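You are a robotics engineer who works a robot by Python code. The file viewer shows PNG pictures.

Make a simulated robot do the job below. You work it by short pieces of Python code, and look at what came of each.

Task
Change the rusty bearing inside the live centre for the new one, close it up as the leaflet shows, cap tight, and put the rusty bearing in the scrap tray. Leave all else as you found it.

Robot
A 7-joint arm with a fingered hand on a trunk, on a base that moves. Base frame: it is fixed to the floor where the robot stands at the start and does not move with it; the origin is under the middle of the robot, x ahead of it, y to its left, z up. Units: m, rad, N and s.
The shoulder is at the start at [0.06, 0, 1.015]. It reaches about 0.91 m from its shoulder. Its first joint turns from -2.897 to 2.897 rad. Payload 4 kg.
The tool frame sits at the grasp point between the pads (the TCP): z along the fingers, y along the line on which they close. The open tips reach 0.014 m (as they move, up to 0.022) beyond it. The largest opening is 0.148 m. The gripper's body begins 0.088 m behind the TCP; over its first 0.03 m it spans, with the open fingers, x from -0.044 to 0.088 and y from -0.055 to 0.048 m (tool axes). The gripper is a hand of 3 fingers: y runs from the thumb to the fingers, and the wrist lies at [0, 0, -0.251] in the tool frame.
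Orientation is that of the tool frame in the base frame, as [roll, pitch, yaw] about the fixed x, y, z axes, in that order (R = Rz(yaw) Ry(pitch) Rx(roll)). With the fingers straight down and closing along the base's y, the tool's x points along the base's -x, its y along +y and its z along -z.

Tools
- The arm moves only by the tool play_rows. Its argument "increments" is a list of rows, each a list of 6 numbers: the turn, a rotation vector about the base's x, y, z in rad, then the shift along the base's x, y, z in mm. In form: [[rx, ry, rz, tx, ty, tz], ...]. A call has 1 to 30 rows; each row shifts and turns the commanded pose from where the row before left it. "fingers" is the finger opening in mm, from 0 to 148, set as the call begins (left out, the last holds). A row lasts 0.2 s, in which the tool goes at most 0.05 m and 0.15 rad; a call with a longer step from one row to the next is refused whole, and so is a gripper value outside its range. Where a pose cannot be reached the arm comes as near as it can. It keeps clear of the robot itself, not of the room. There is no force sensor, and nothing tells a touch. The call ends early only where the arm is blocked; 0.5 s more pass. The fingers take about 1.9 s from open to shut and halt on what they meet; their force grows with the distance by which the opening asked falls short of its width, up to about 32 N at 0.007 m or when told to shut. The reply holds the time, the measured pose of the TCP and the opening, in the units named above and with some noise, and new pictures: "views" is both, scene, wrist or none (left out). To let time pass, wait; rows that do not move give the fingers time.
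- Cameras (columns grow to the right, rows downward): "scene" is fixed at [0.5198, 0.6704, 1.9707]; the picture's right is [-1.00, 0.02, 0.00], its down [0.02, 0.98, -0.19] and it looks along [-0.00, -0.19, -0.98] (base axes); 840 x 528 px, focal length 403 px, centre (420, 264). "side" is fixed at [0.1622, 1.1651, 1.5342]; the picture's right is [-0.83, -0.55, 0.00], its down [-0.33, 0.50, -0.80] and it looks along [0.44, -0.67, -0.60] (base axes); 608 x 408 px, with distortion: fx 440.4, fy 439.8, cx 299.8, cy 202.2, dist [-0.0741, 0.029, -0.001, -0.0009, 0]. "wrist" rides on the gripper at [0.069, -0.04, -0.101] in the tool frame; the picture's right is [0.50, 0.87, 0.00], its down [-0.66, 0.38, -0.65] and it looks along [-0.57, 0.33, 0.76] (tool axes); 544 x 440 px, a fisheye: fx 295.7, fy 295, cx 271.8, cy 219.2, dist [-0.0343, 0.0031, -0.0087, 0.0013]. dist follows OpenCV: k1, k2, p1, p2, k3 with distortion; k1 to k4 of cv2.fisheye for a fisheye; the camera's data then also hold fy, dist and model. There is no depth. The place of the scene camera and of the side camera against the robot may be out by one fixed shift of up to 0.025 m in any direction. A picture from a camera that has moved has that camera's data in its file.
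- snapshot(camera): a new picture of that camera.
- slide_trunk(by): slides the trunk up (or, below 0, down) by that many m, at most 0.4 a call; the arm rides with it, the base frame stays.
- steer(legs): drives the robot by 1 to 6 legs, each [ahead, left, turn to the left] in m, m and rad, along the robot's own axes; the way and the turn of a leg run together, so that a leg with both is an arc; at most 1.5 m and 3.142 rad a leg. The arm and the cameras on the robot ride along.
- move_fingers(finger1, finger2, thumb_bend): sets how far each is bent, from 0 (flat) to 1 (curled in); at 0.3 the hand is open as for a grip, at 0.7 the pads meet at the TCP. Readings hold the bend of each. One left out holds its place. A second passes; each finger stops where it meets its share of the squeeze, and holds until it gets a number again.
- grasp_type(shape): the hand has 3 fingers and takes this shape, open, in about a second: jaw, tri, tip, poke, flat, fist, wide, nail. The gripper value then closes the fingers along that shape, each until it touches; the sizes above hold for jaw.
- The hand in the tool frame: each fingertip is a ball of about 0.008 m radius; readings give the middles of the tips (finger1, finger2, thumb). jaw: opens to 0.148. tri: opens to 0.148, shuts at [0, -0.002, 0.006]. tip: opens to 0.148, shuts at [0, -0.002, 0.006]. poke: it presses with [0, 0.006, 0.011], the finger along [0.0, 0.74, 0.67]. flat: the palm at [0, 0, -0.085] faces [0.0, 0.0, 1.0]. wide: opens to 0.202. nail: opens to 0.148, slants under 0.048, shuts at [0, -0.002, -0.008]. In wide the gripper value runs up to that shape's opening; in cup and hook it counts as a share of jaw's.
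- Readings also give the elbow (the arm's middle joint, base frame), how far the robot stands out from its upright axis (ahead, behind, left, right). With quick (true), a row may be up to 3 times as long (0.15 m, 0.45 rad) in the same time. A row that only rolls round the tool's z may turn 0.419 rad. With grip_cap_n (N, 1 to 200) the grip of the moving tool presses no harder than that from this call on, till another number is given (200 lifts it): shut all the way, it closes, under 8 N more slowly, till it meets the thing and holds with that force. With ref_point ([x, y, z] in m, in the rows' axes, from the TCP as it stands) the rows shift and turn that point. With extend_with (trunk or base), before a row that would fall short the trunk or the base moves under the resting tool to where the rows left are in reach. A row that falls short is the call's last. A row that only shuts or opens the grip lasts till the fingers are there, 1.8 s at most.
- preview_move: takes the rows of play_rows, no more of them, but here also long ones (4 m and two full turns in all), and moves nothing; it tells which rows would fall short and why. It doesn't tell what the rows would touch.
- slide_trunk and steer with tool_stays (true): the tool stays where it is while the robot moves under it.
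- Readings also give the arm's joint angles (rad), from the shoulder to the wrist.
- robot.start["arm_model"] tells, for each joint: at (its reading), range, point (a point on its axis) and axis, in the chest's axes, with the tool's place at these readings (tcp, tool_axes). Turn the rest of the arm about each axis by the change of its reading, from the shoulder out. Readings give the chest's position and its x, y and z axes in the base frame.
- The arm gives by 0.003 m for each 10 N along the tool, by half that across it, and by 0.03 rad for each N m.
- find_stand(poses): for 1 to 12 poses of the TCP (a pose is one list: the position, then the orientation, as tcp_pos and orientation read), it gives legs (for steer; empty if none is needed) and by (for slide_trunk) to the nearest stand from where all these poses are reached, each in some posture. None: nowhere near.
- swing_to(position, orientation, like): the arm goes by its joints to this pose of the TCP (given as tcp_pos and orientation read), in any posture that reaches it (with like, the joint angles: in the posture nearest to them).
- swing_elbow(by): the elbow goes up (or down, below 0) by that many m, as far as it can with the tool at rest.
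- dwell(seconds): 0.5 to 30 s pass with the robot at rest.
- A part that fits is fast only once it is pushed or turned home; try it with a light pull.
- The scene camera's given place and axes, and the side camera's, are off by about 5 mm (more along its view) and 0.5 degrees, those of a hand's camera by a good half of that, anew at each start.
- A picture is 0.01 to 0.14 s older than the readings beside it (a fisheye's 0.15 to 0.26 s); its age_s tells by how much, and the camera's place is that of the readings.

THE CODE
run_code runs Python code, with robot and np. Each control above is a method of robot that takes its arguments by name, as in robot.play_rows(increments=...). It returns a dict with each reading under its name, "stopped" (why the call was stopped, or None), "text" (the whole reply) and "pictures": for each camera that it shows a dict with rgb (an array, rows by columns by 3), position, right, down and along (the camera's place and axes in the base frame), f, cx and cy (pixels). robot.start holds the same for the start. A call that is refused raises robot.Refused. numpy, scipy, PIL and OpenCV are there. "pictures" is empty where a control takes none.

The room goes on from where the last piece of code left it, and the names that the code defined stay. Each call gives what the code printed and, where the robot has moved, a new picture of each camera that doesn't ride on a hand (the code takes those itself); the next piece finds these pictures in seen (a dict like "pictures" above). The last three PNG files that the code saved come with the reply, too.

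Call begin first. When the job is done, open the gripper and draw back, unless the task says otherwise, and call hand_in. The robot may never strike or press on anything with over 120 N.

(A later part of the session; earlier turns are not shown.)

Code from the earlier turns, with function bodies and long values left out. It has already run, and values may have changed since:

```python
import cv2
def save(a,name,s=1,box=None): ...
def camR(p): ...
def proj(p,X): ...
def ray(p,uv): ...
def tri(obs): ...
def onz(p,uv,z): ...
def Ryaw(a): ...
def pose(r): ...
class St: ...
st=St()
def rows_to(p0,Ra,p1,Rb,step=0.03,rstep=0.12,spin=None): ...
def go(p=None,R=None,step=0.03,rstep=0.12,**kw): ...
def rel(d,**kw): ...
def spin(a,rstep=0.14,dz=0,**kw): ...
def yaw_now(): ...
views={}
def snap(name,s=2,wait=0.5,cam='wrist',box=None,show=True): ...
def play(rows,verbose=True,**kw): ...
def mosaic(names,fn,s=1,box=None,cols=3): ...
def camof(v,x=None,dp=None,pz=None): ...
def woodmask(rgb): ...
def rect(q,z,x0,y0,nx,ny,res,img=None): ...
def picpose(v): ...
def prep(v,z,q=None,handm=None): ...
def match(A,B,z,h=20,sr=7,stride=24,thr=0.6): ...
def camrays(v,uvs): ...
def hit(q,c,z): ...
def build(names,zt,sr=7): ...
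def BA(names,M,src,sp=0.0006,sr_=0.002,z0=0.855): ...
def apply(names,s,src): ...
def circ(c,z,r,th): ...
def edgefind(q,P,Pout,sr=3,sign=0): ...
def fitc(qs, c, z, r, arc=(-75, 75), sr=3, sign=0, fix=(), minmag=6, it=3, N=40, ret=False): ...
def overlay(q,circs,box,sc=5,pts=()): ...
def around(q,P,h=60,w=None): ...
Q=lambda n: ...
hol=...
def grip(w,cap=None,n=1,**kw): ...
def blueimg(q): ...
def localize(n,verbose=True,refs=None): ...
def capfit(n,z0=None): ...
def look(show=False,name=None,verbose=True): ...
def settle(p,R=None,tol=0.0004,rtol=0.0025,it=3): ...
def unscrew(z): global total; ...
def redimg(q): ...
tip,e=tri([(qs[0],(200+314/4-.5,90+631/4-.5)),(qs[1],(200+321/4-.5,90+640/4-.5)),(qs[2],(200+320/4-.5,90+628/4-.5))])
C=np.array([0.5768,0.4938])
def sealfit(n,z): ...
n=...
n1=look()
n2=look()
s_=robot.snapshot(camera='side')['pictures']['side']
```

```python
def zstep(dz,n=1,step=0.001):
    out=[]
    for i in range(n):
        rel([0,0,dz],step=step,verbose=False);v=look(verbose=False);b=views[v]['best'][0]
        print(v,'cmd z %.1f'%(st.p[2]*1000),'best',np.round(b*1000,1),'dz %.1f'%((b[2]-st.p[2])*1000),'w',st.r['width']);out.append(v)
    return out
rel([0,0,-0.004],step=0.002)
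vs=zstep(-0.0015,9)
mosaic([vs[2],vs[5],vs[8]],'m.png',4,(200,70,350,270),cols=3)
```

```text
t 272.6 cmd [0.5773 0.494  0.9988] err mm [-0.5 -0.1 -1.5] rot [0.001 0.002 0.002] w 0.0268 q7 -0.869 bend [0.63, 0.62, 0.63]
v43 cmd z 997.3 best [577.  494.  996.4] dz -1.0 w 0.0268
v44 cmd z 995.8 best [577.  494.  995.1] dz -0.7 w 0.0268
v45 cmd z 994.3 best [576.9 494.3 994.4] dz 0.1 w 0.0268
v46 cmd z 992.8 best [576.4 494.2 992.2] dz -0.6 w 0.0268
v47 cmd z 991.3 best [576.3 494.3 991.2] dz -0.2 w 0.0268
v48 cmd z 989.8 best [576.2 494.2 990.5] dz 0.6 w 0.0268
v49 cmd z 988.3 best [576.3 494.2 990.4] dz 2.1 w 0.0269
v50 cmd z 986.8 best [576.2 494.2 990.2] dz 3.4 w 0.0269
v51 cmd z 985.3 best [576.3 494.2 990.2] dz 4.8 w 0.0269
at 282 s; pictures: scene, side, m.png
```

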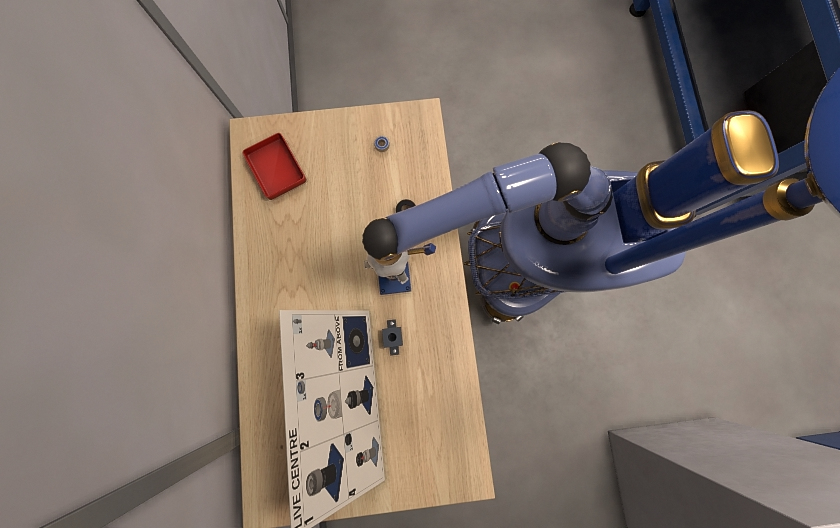

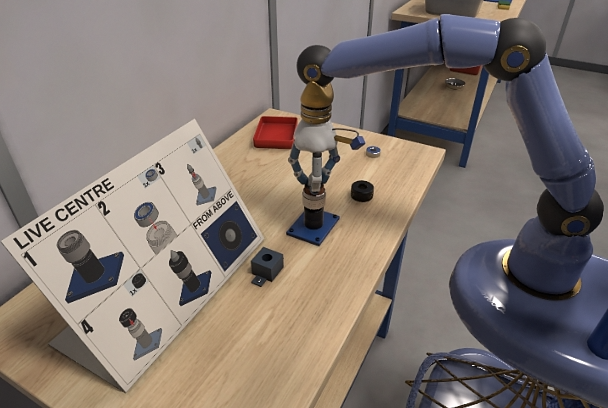

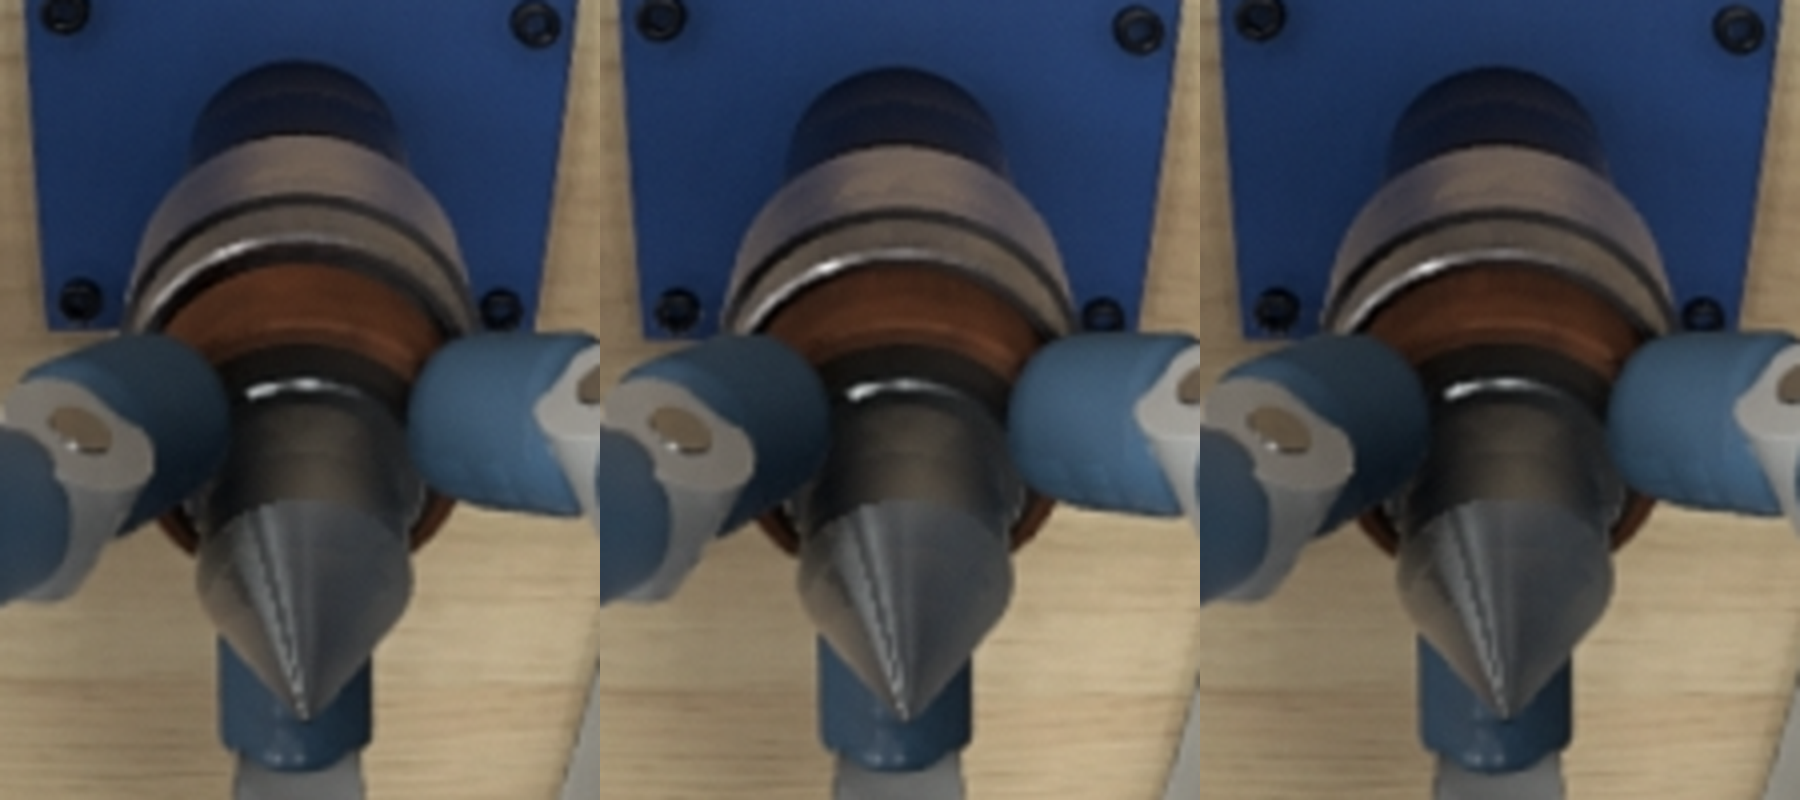

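```python
rel([0,0,0.005],step=0.002)
grip(42)
n=settle([C[0],C[1],0.9915],Ryaw(-0.4),rtol=0.007)
grip(34);grip(0,n=2);grip(0,n=2)
n0=look()
vs=zstep(0.0012,8)
mosaic([n,n0,vs[-1]],'m.png',4,(200,70,350,270),cols=3)
```

```text
t 283.0 cmd [0.5773 0.494  0.9903] err mm [ 0.3  0.8 -0.2] rot [0.    0.005 0.001] w 0.027 q7 -0.871 bend [0.63, 0.62, 0.63]
t 284.0 grip 42 -> 0.0433 [0.58, 0.59, 0.58] [[24.9, 14.6, 6.0], [-24.8, 13.8, 5.7], [-0.8, -29.1, 6.1]]
v52 n 277 best [576.8 493.6 990.9] best-cmd [-0.5 -0.4  0.5  1.   5.7  0.5] corr [ 0.  -0.4 -0.1  0.4 -0.1 -0.9]
v53 n 258 best [576.9 493.9 991.6] best-cmd [ 0.1  0.1  0.1  8.3  3.6 -2.2] corr [ 0.2 -0.3 -0.2  0.1 -0.7  0.3]
v54 n 253 best [577.1 493.6 991.4] best-cmd [ 0.3 -0.2 -0.1 -0.9 -4.8 -2.1] corr [ 0.6 -1.  -0.  -0.3 -0.9 -0.3]
t 287.4 grip 34 -> 0.035 [0.61, 0.61, 0.6] [[22.0, 12.5, 6.3], [-21.4, 12.4, 5.9], [0.5, -24.7, 4.9]]
t 289.1 grip 0 -> 0.0219 [0.65, 0.65, 0.64] [[15.3, 9.2, 5.3], [-15.4, 9.3, 5.0], [0.7, -18.1, 6.6]]
t 290.0 grip 0 -> 0.0219 [0.66, 0.66, 0.64] [[14.1, 8.4, 4.6], [-13.8, 9.3, 4.8], [0.4, -17.3, 4.7]]
v55 n 320 best [576.9 494.  992.4] best-cmd [-0.2  0.4  1.   4.2 -0.9 -0.3] corr [ 0.1 -0.6  0.5 -0.4 -0.6 -1. ]
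v56 cmd z 992.6 best [576.9 494.6 992.7] dz 0.1 w 0.0218
v57 cmd z 993.8 best [576.8 494.5 993. ] dz -0.8 w 0.022
v58 cmd z 995.0 best [576.9 494.6 993.7] dz -1.3 w 0.0219
v59 cmd z 996.2 best [576.9 494.7 994.6] dz -1.6 w 0.0219
v60 cmd z 997.4 best [576.7 494.8 995.8] dz -1.6 w 0.0219
v61 cmd z 998.6 best [576.9 494.8 996.8] dz -1.8 w 0.0218
v62 cmd z 999.8 best [576.8 495.  998. ] dz -1.8 w 0.0215
v63 cmd z 1001.0 best [576.9 495.1 999.4] dz -1.6 w 0.0215
at 300 s; pictures: scene, side, m.png
```

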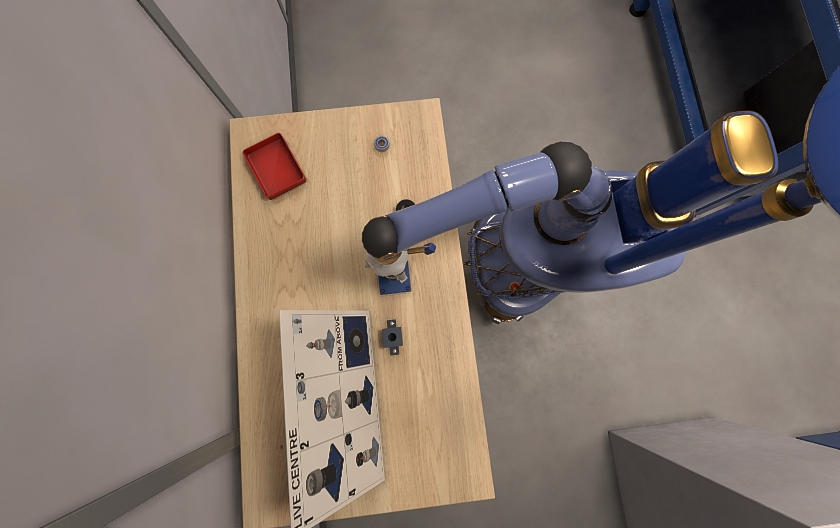

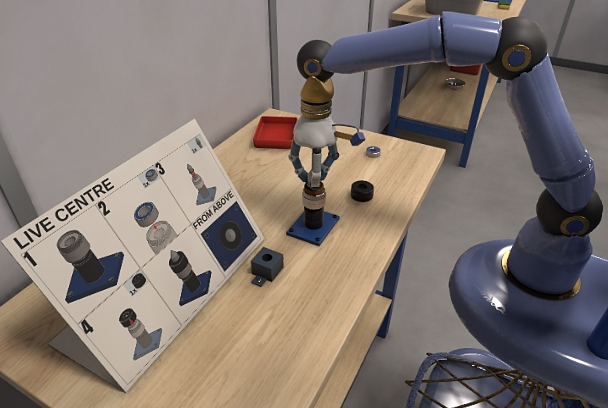

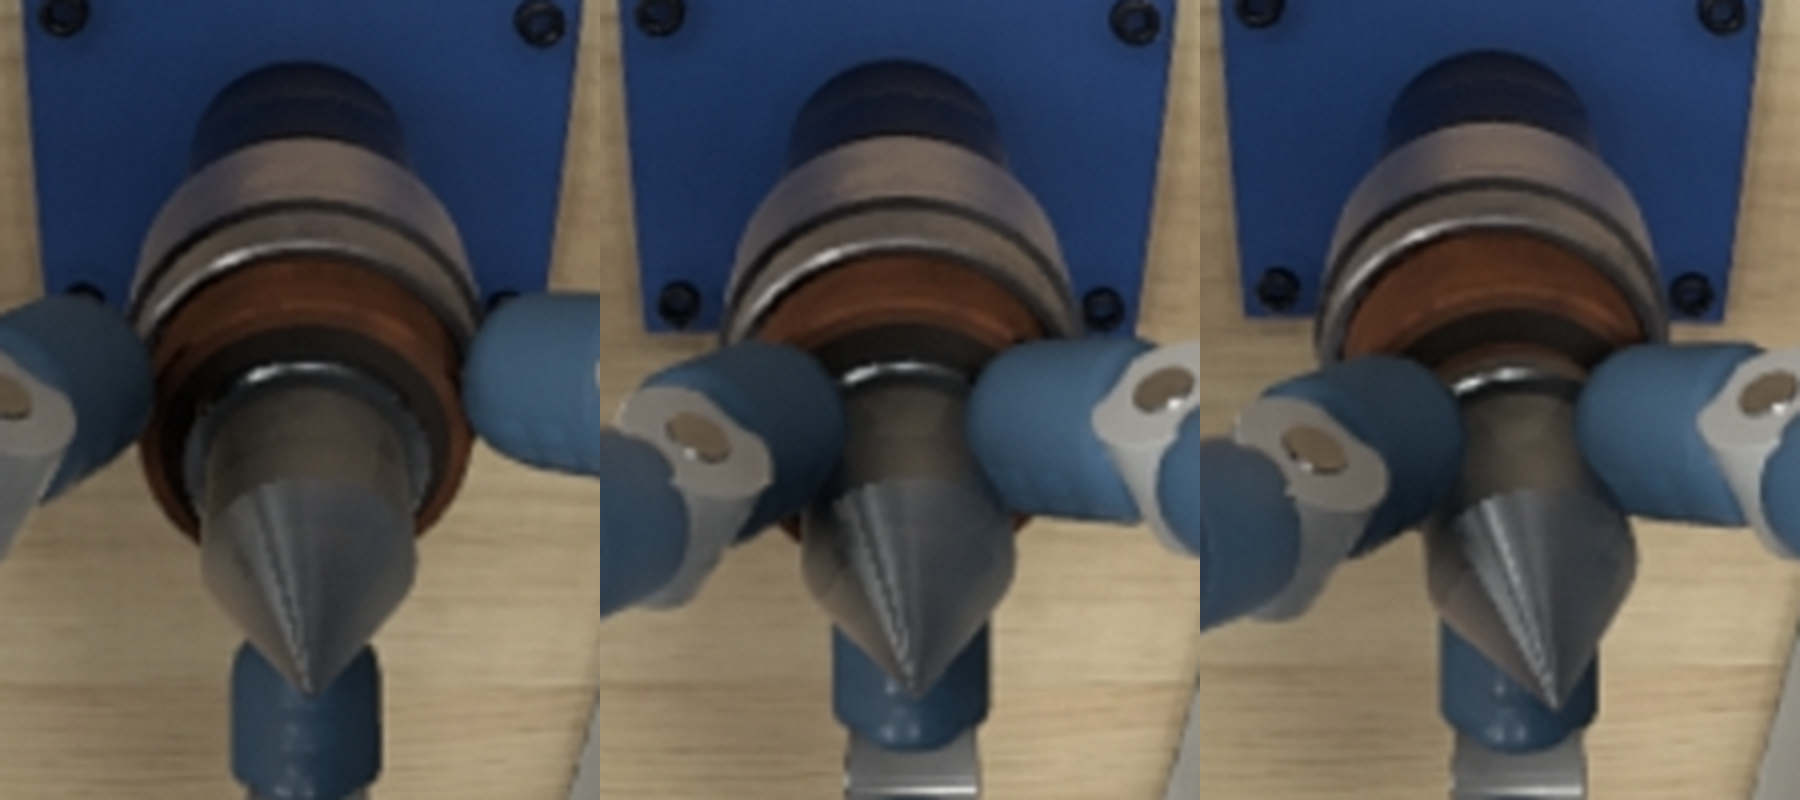

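```python
def toolcam(v,x=None): return camof(v,x,None,(np.zeros(3),np.eye(3)))
def sphere_sil(q,c,r,N=60):
    d=c-q['position'];L=np.linalg.norm(d);d/=L;a=np.cross(d,[0,0,1.]);a/=np.linalg.norm(a);b=np.cross(d,a)
    th=np.linspace(0,2*np.pi,N,endpoint=False);rr=r*np.sqrt(1-(r/L)**2)
    return proj(q,c-d*r*r/L+rr*(np.outer(np.cos(th),a)+np.outer(np.sin(th),b)))
def ovtips(n,box,sc=5,r=0.008,x=None):
    v=views[n];q=toolcam(v,x);im=overlay(q,[],box,sc)
    for c in v['tips']:
        for u in (sphere_sil(q,np.array(c,float),r)-box[:2]+0.5)*sc-0.5: cv2.circle(im,(int(u[0]),int(u[1])),1,(255,0,0),-1)
    return im
box=(160,110,400,300)
save(np.vstack([np.hstack([ovtips('g_jaw57',box,4),ovtips('g_jaw24',box,4)]),np.hstack([ovtips('v41',box,4),ovtips('v63',box,4)])]),'a.png',0.95)
save(ovtips('d2',(60,80,500,340),4),'b.png')
```

```text
at 300 s; pictures: a.png, b.png
```

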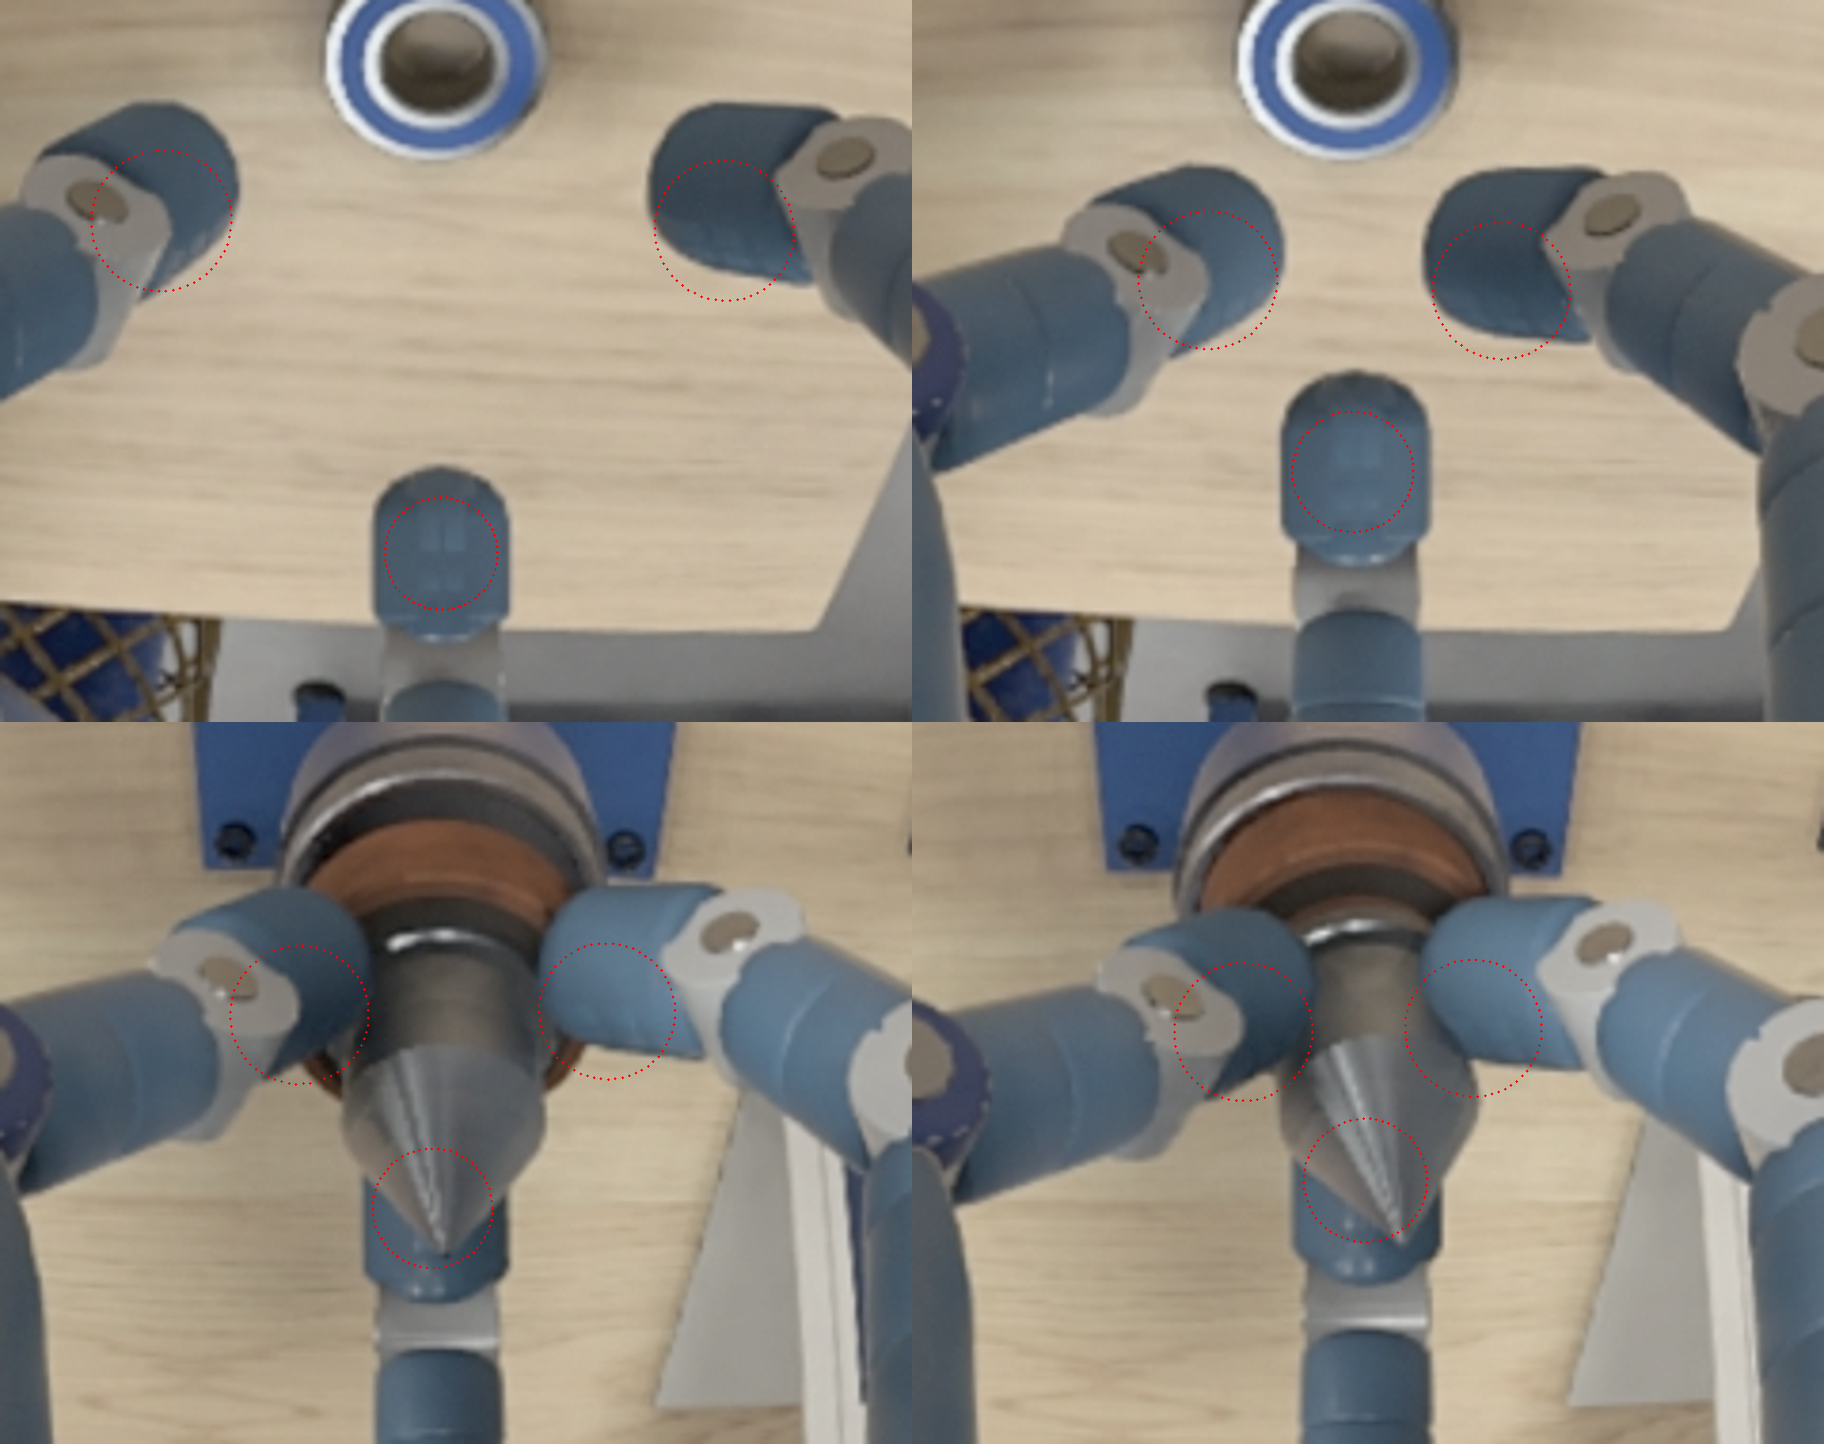

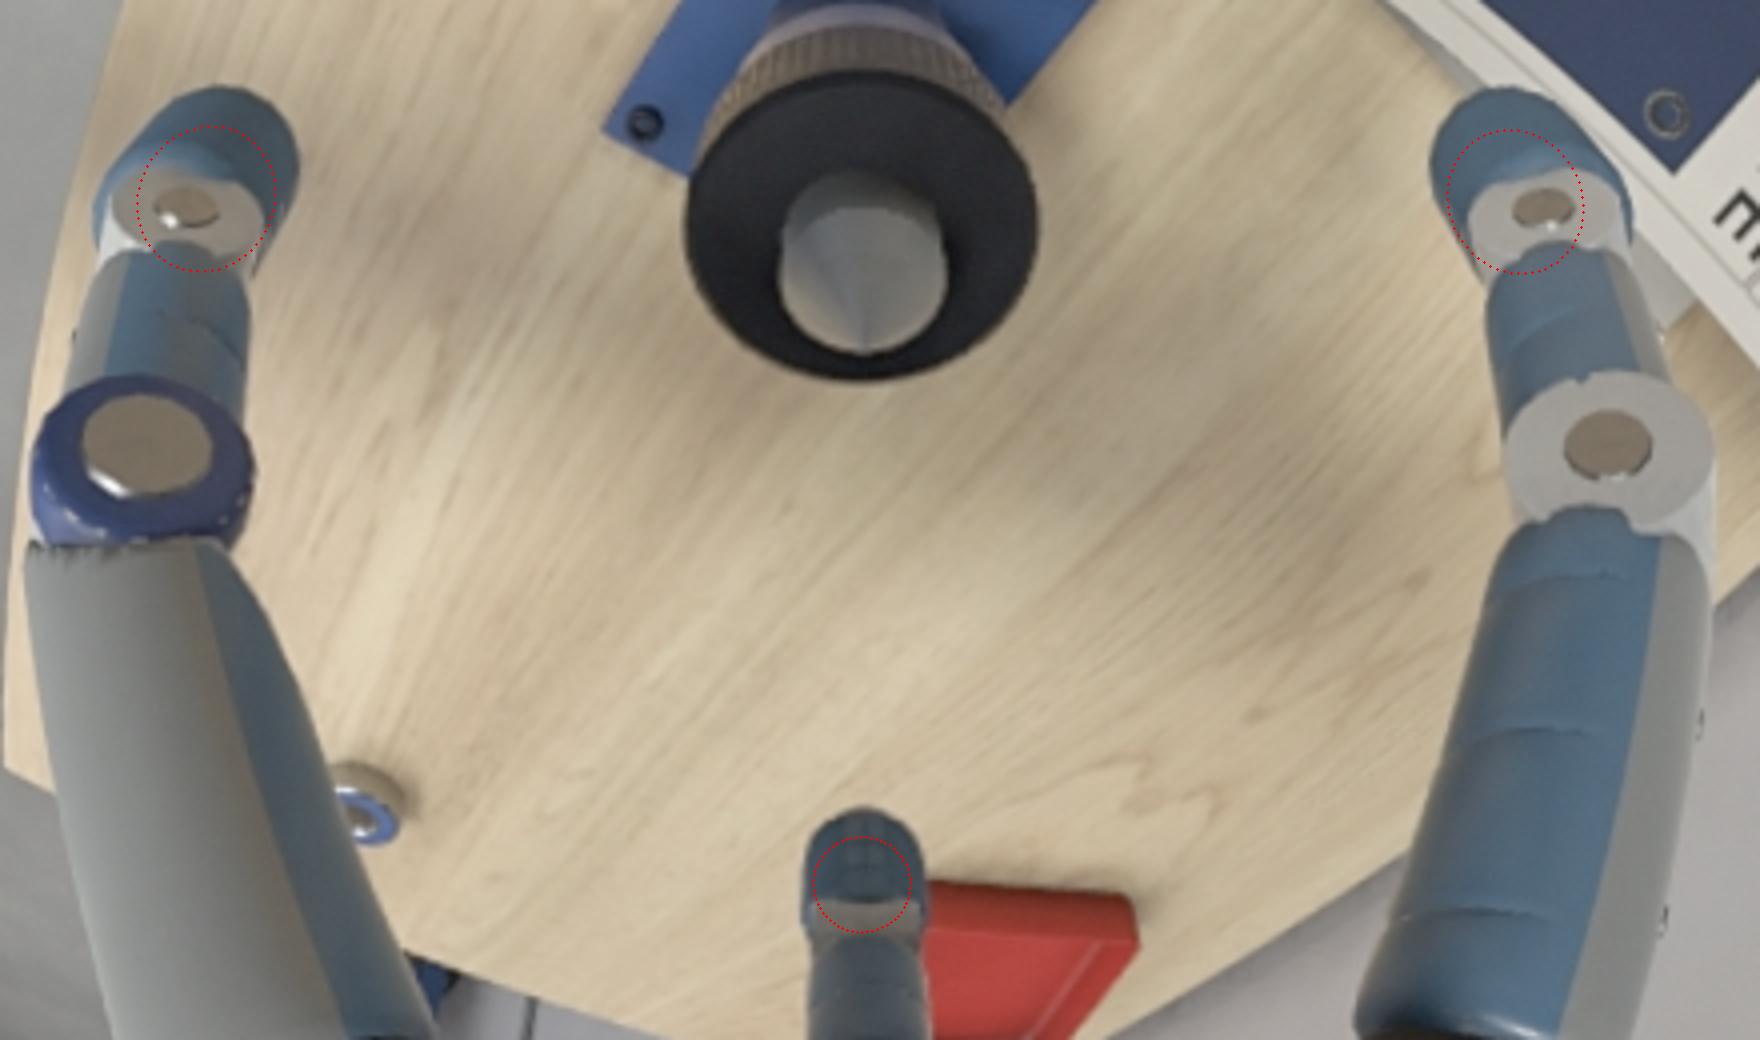

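```python
TIPZ=0.012
rel([0,0,-0.0075],step=0.0015);na=look()
grip(42)
n=settle([C[0],C[1],0.9975],Ryaw(-0.4),rtol=0.007)
grip(34);grip(0,cap=14,n=2);grip(0,n=2)
n0=look()
vs=zstep(0.003,3,step=0.0015)
mosaic([na,n,n0,vs[-1]],'m.png',3,(200,70,350,270),cols=4)
```

```text
t 301.5 cmd [0.5771 0.4936 0.9935] err mm [-0.   1.8  2. ] rot [ 0.009 -0.002  0.003] w 0.022 q7 -0.864 bend [0.66, 0.65, 0.65]
v64 n 298 best [577.  494.8 995.8] best-cmd [-0.1  1.2  2.3  9.1 -2.1 -0.3] corr [-0.  -0.2 -0.2  0.  -0.3 -2.1]
t 303.3 grip 42 -> 0.0421 [0.58, 0.59, 0.59] [[26.0, 15.4, 5.5], [-25.1, 14.9, 6.1], [0.2, -28.4, 6.4]]
v65 n 240 best [576.9 494.2 993.7] best-cmd [-0.2  0.5  0.2 -0.2  0.  -0.3] corr [ 0.4 -0.2 -0.5  0.3 -0.6  0.5]
v66 n 284 best [577.  493.2 997.3] best-cmd [ 0.2 -0.6 -0.2 -0.8 -4.7 -2.2] corr [-0.1  0.2  0.  -0.  -1.   0.9]
v67 n 320 best [576.  494.4 997.1] best-cmd [-0.8  0.6 -0.4 -0.9  4.5  6.4] corr [-0.1 -0.3 -0.4  0.1 -0.6  0.1]
t 306.9 grip 34 -> 0.0343 [0.62, 0.62, 0.61] [[19.7, 13.3, 5.2], [-20.8, 12.0, 6.2], [0.3, -24.0, 4.5]]
t 308.4 grip 0 -> 0.0194 [0.65, 0.65, 0.65] [[15.8, 8.0, 4.7], [-14.8, 8.8, 5.2], [-1.0, -17.5, 5.5]]
t 308.9 grip 0 -> 0.0194 [0.65, 0.65, 0.65] [[15.8, 8.0, 4.7], [-14.8, 8.8, 5.2], [-1.0, -17.5, 5.5]]
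v68 n 344 best [576.4 494.4 996.7] best-cmd [ 0.4 -0.  -0.3 -0.8  0.5  0. ] corr [-0.  -0.2 -0.4  0.4 -0.5  0.1]
v69 cmd z 1000.1 best [576.7 494.3 999.1] dz -1.0 w 0.0194
v70 cmd z 1003.1 best [ 576.6  494.5 1003.2] dz 0.1 w 0.0194
v71 cmd z 1006.1 best [ 576.8  494.4 1006.5] dz 0.4 w 0.0194
at 313 s; pictures: scene, side, m.png
```

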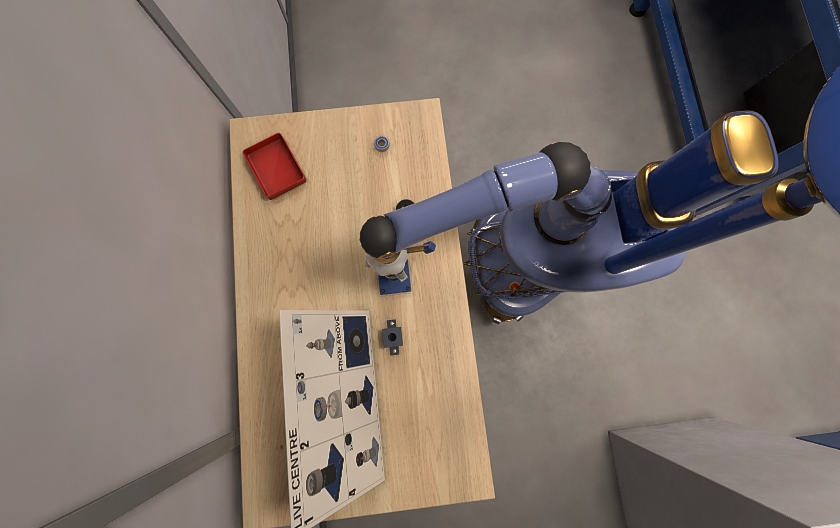

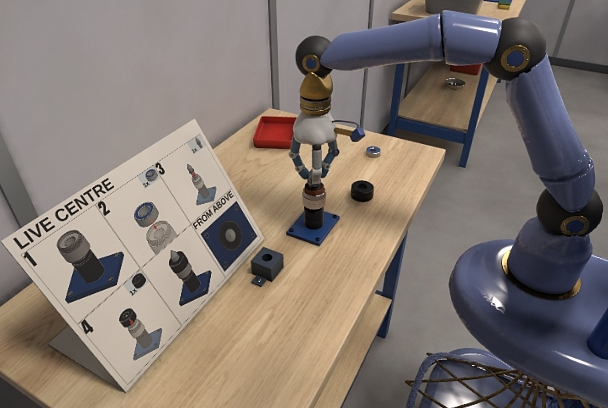

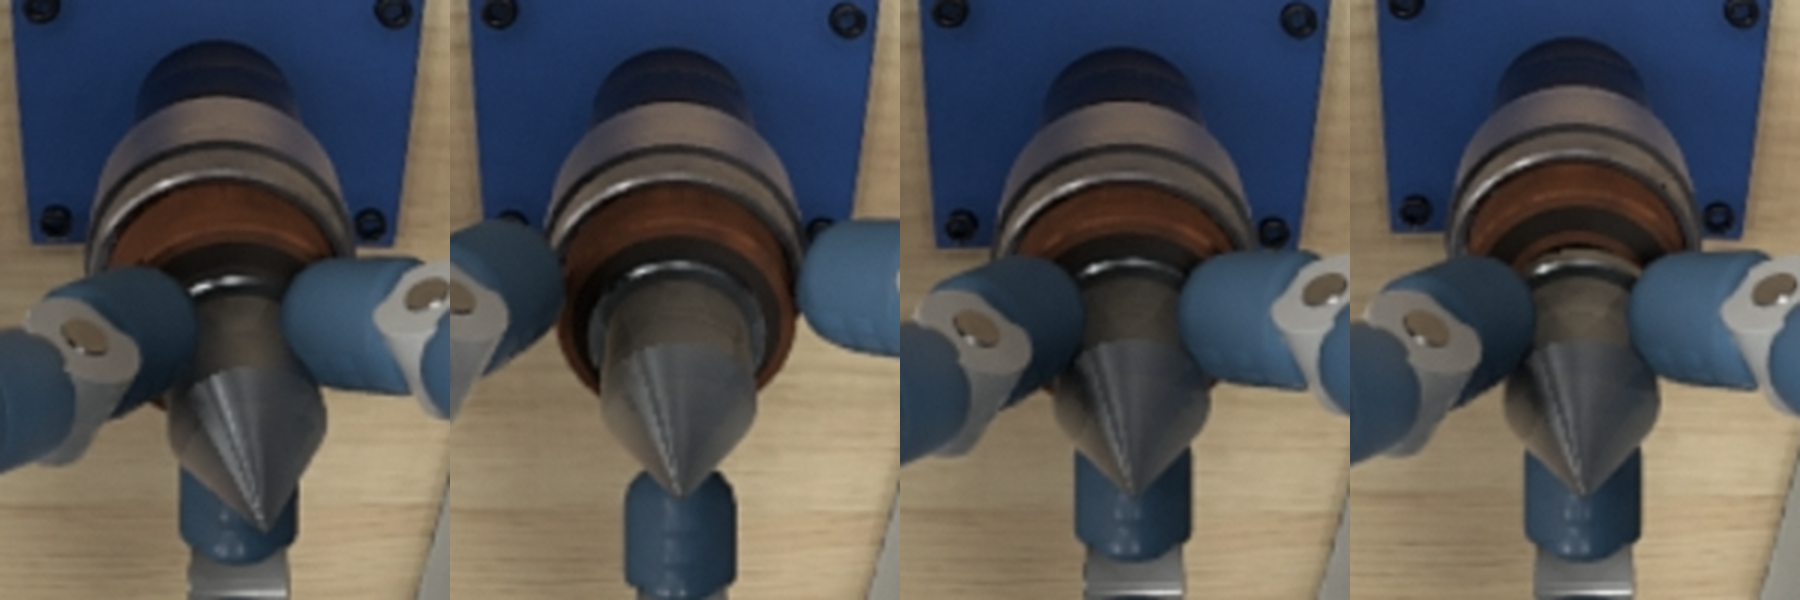

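```python
SP0=n0
rel([0,0,0.015],step=0.003);n1=look()
rel([0,0,0.035],step=0.004);n2=look()
mosaic([SP0,n1,n2],'m.png',4,(200,70,350,270),cols=3)
s_=robot.snapshot(camera='side')['pictures']['side'];save(s_['rgb'],'a.png',10,(275,130,355,225))
```

```text
t 314.4 cmd [0.576  0.4944 1.0211] err mm [-0.6  0.3  0.1] rot [-0.002  0.001  0.   ] w 0.0193 q7 -0.869 bend [0.66, 0.65, 0.65]
v72 n 454 best [ 576.4  493.9 1021. ] best-cmd [ 0.3 -0.5 -0.  -0.1  0.7  0.1] corr [ 0.6 -0.7  0.1 -0.1 -1.1  0.2]
t 317.1 cmd [0.576  0.4944 1.0561] err mm [ 1.  -0.5  1.8] rot [0. 0. 0.] w 0.0193 q7 -0.867 bend [0.66, 0.65, 0.65]
v73 n 650 best [ 576.4  494.3 1057.2] best-cmd [ 0.3 -0.1  1.1  0.5 -0.7  0.1] corr [-0.2  0.3 -0.4  0.2 -0.5  0.3]
at 318 s; pictures: scene, side, m.png, a.png
```

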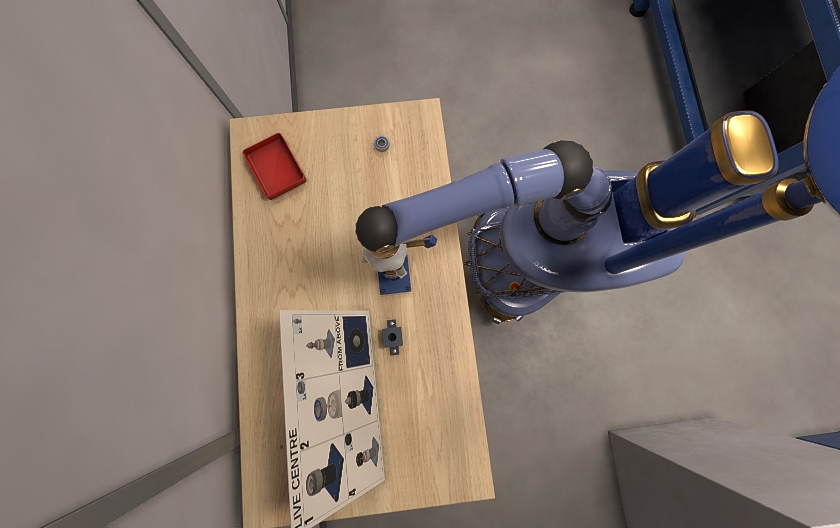

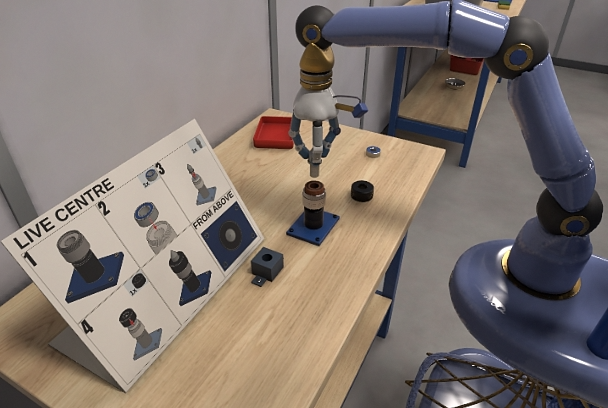

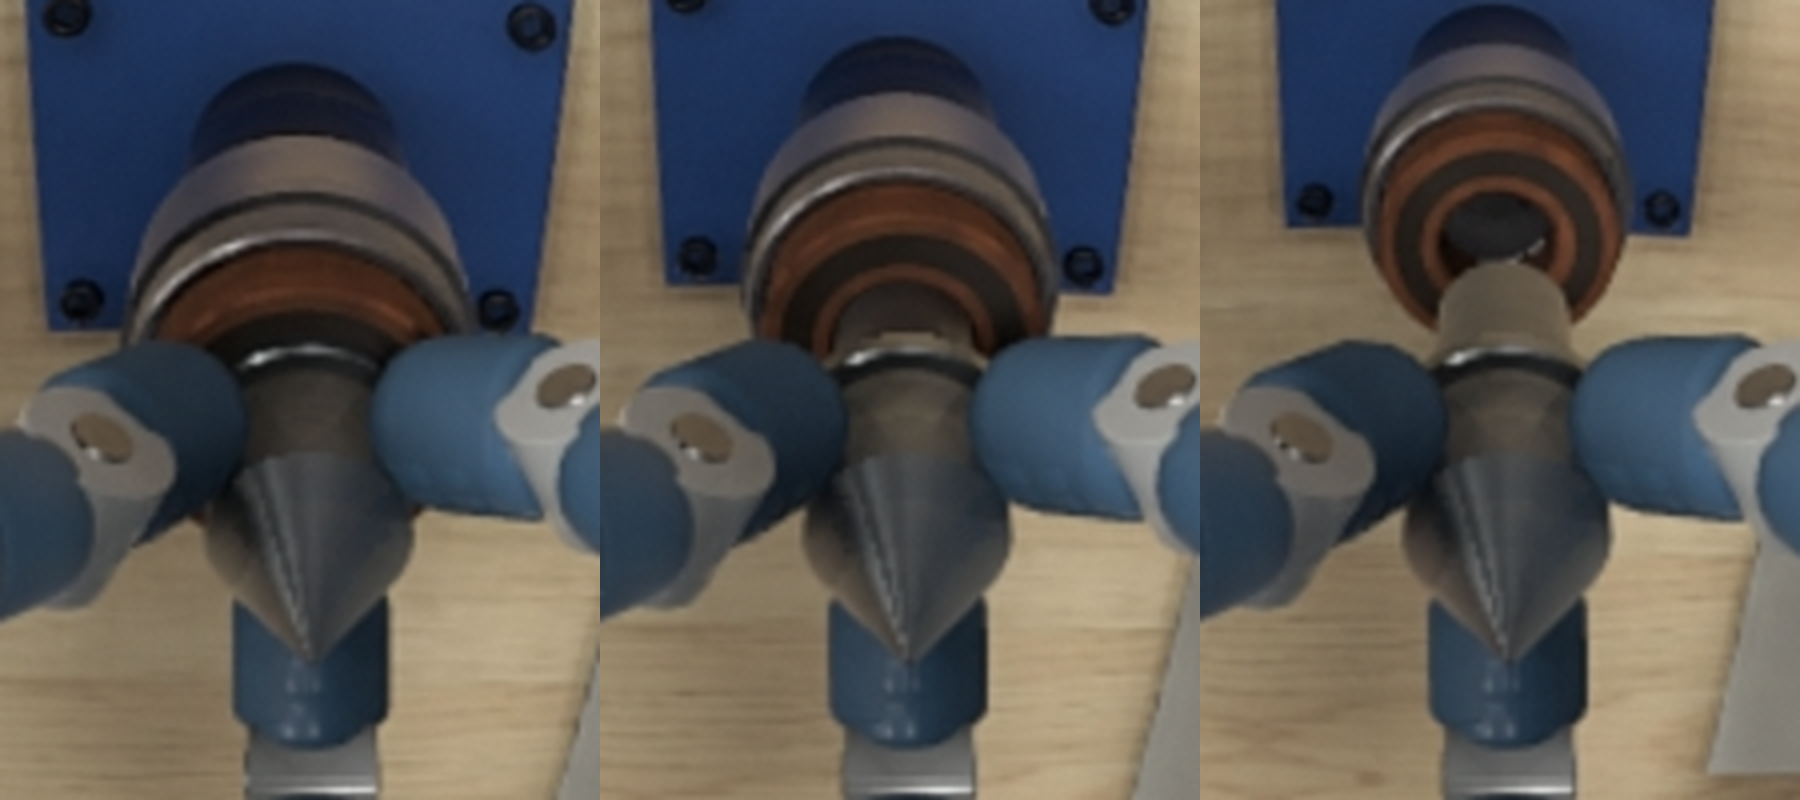

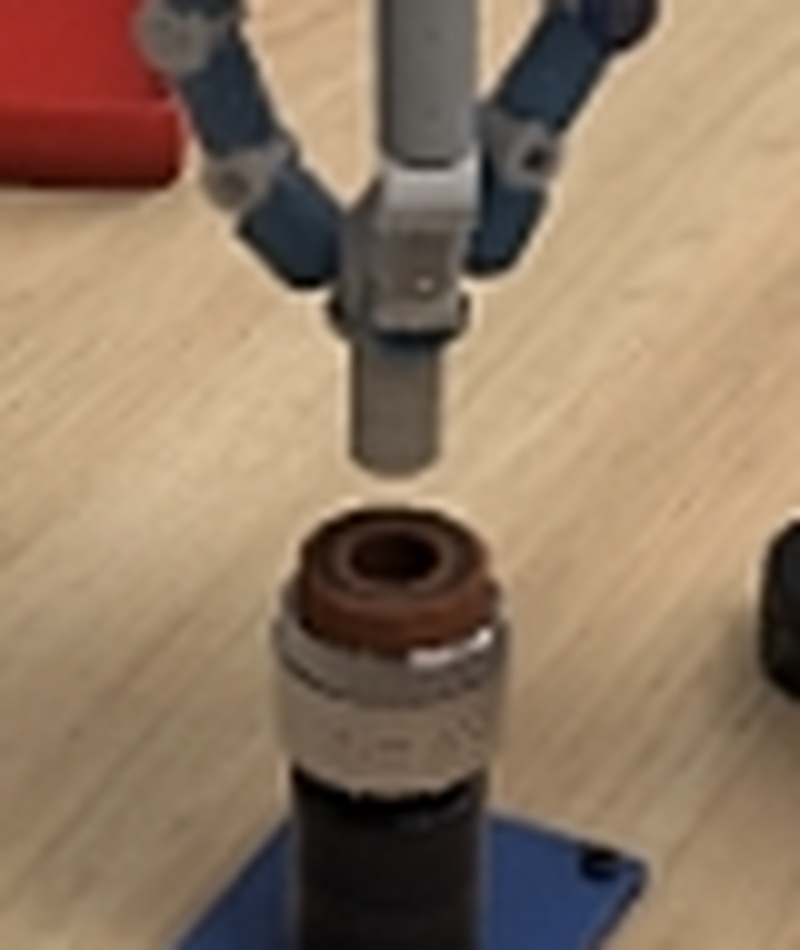

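```python
print(fitc([redimg(Q(n2))],C,0.9707,0.0178,arc=(70,290),sr=3,sign=1,it=4,fix='zr'))
def inhand(n,ref,X):
    # point X (base frame at view ref) carried rigidly to view n
    p0,R0_=views[ref]['best'];p1,R1=views[n]['best'];return p1+R1@R0_.T@(np.array(X)-p0)
go([hol[0]-0.0005,hol[1]+0.0005,1.05],step=0.02)
go([hol[0]-0.0005,hol[1]+0.0005,0.968],step=0.012)
n=look();q=Q(n)
h2=fitc([q],hol,hol[2],hol[3],arc=(110,250),sr=3,sign=1,fix='zr',minmag=3)
E=inhand(n,SP0,[0.5769,0.49385,0.937]);print(E)
e1=fitc([q],E,E[2],0.0097,arc=(100,260),sr=5,sign=-1,fix='xy',minmag=3)
e2=fitc([q],E,e1[2],e1[3],arc=(100,260),sr=3,sign=-1,fix='zr',minmag=3)
save(overlay(q,[hol,h2,e1,e2],(220,80,335,250),7,[inhand(n,SP0,tip)]),'a.png')
```

```text
circle [576.76 494.34 970.7   17.8 ] n 40 mad 0.29
[0.57675582 0.49433502 0.9707     0.0178    ]
t 320.0 cmd [0.5793 0.6655 1.05  ] err mm [ 0.4  0.7 -0.3] rot [-0.002  0.001  0.   ] w 0.02 q7 -0.585 bend [0.66, 0.65, 0.64]
t 321.7 cmd [0.5793 0.6655 0.968 ] err mm [1.3 1.4 0.1] rot [-0.002  0.001  0.   ] w 0.0199 q7 -0.585 bend [0.66, 0.65, 0.64]
v74 n 161 best [580.8 665.7 968.2] best-cmd [ 1.5  0.2  0.2 -0.3  0.4  0.1] corr [ 0.5 -0.7 -0.3 -0.5 -0.2 -0.7]
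circle [579.49 664.98 891.28  10.55] n 40 mad 0.06
[0.58132761 0.66522701 0.90844932]
circle [581.33 665.23 909.19   9.8 ] n 40 mad 0.75
circle [581.19 665.98 909.19   9.8 ] n 40 mad 0.09
at 322 s; pictures: scene, side, a.png
```

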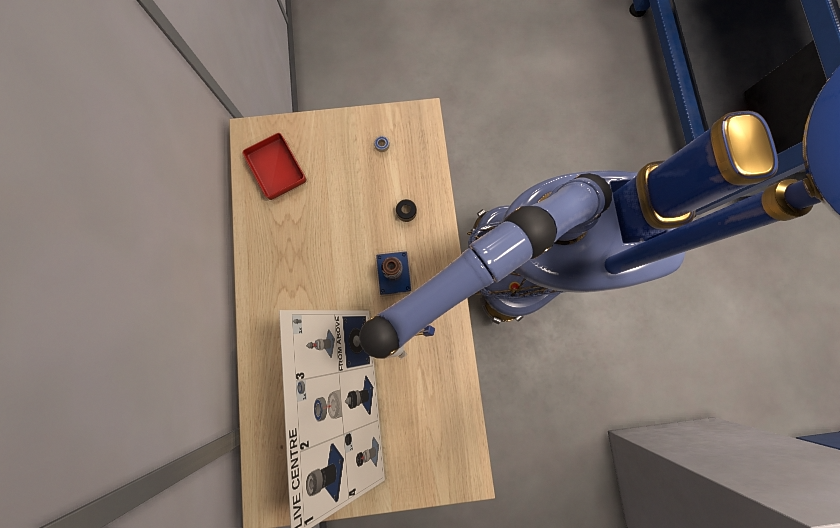

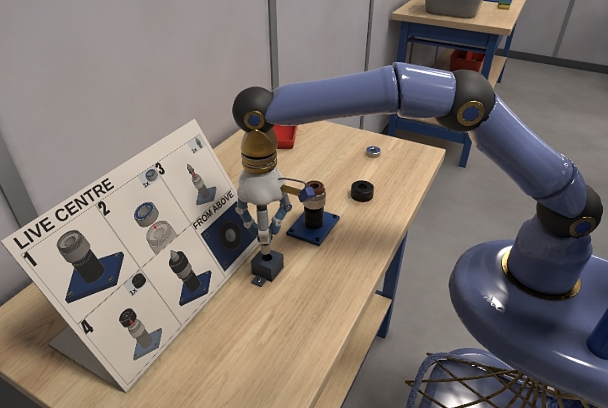

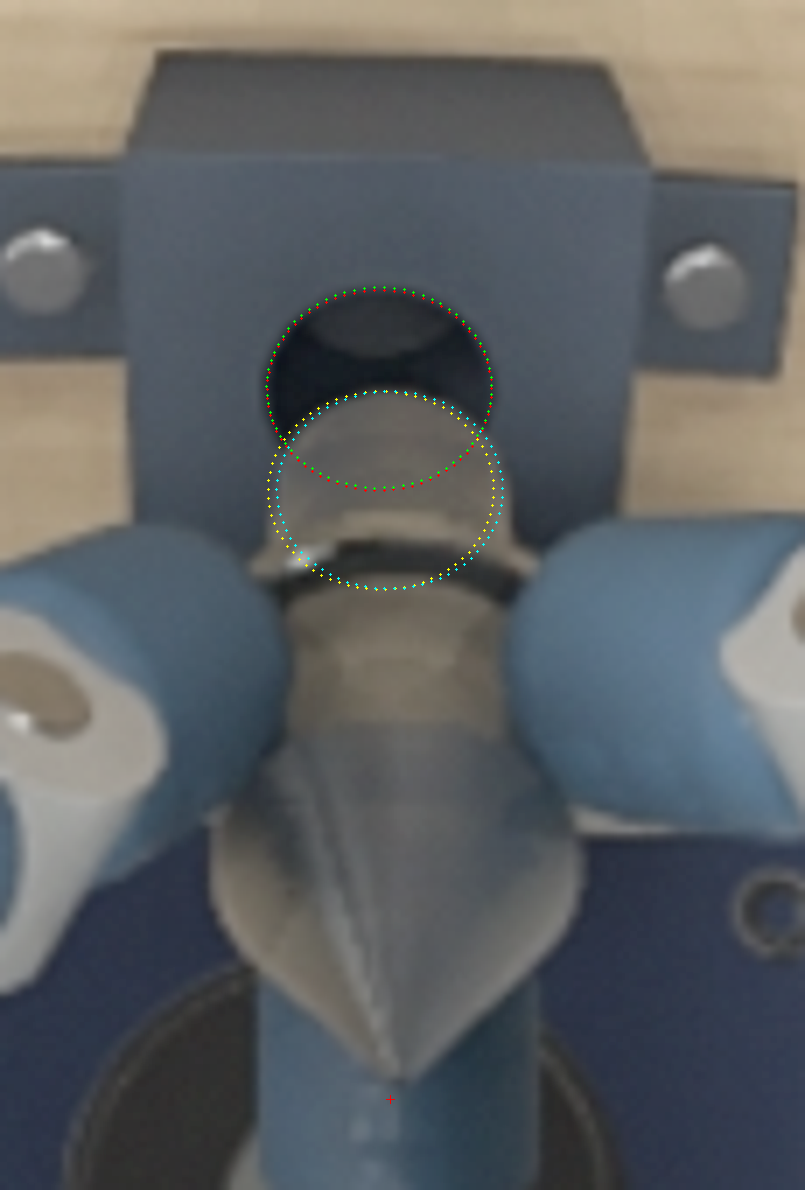

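```python
SP1=n;E1=e2.copy()
rel([-0.0018,-0.001,-0.012],step=0.003)
n=look();q=Q(n)
h2=fitc([q],hol,hol[2],hol[3],arc=(120,240),sr=2,sign=1,fix='zr',minmag=3)
E=inhand(n,SP1,E1[:3]);print(E)
save(overlay(q,[hol,h2,[*E,0.0098]],(220,80,335,250),7),'a.png')
```

```text
t 323.7 cmd [0.5775 0.6645 0.956 ] err mm [ 0.3  1.  -0.5] rot [-0.002  0.001  0.   ] w 0.0199 q7 -0.583 bend [0.66, 0.65, 0.64]
v75 n 164 best [578.5 664.9 956.1] best-cmd [ 1.   0.4  0.1 -1.   0.3  0. ] corr [ 0.1 -0.1 -0.   0.1 -0.1  0.2]
circle [579.55 665.02 891.28  10.55] n 40 mad 0.08
[0.57880821 0.6651282  0.89712875]
at 324 s; pictures: scene, side, a.png
```

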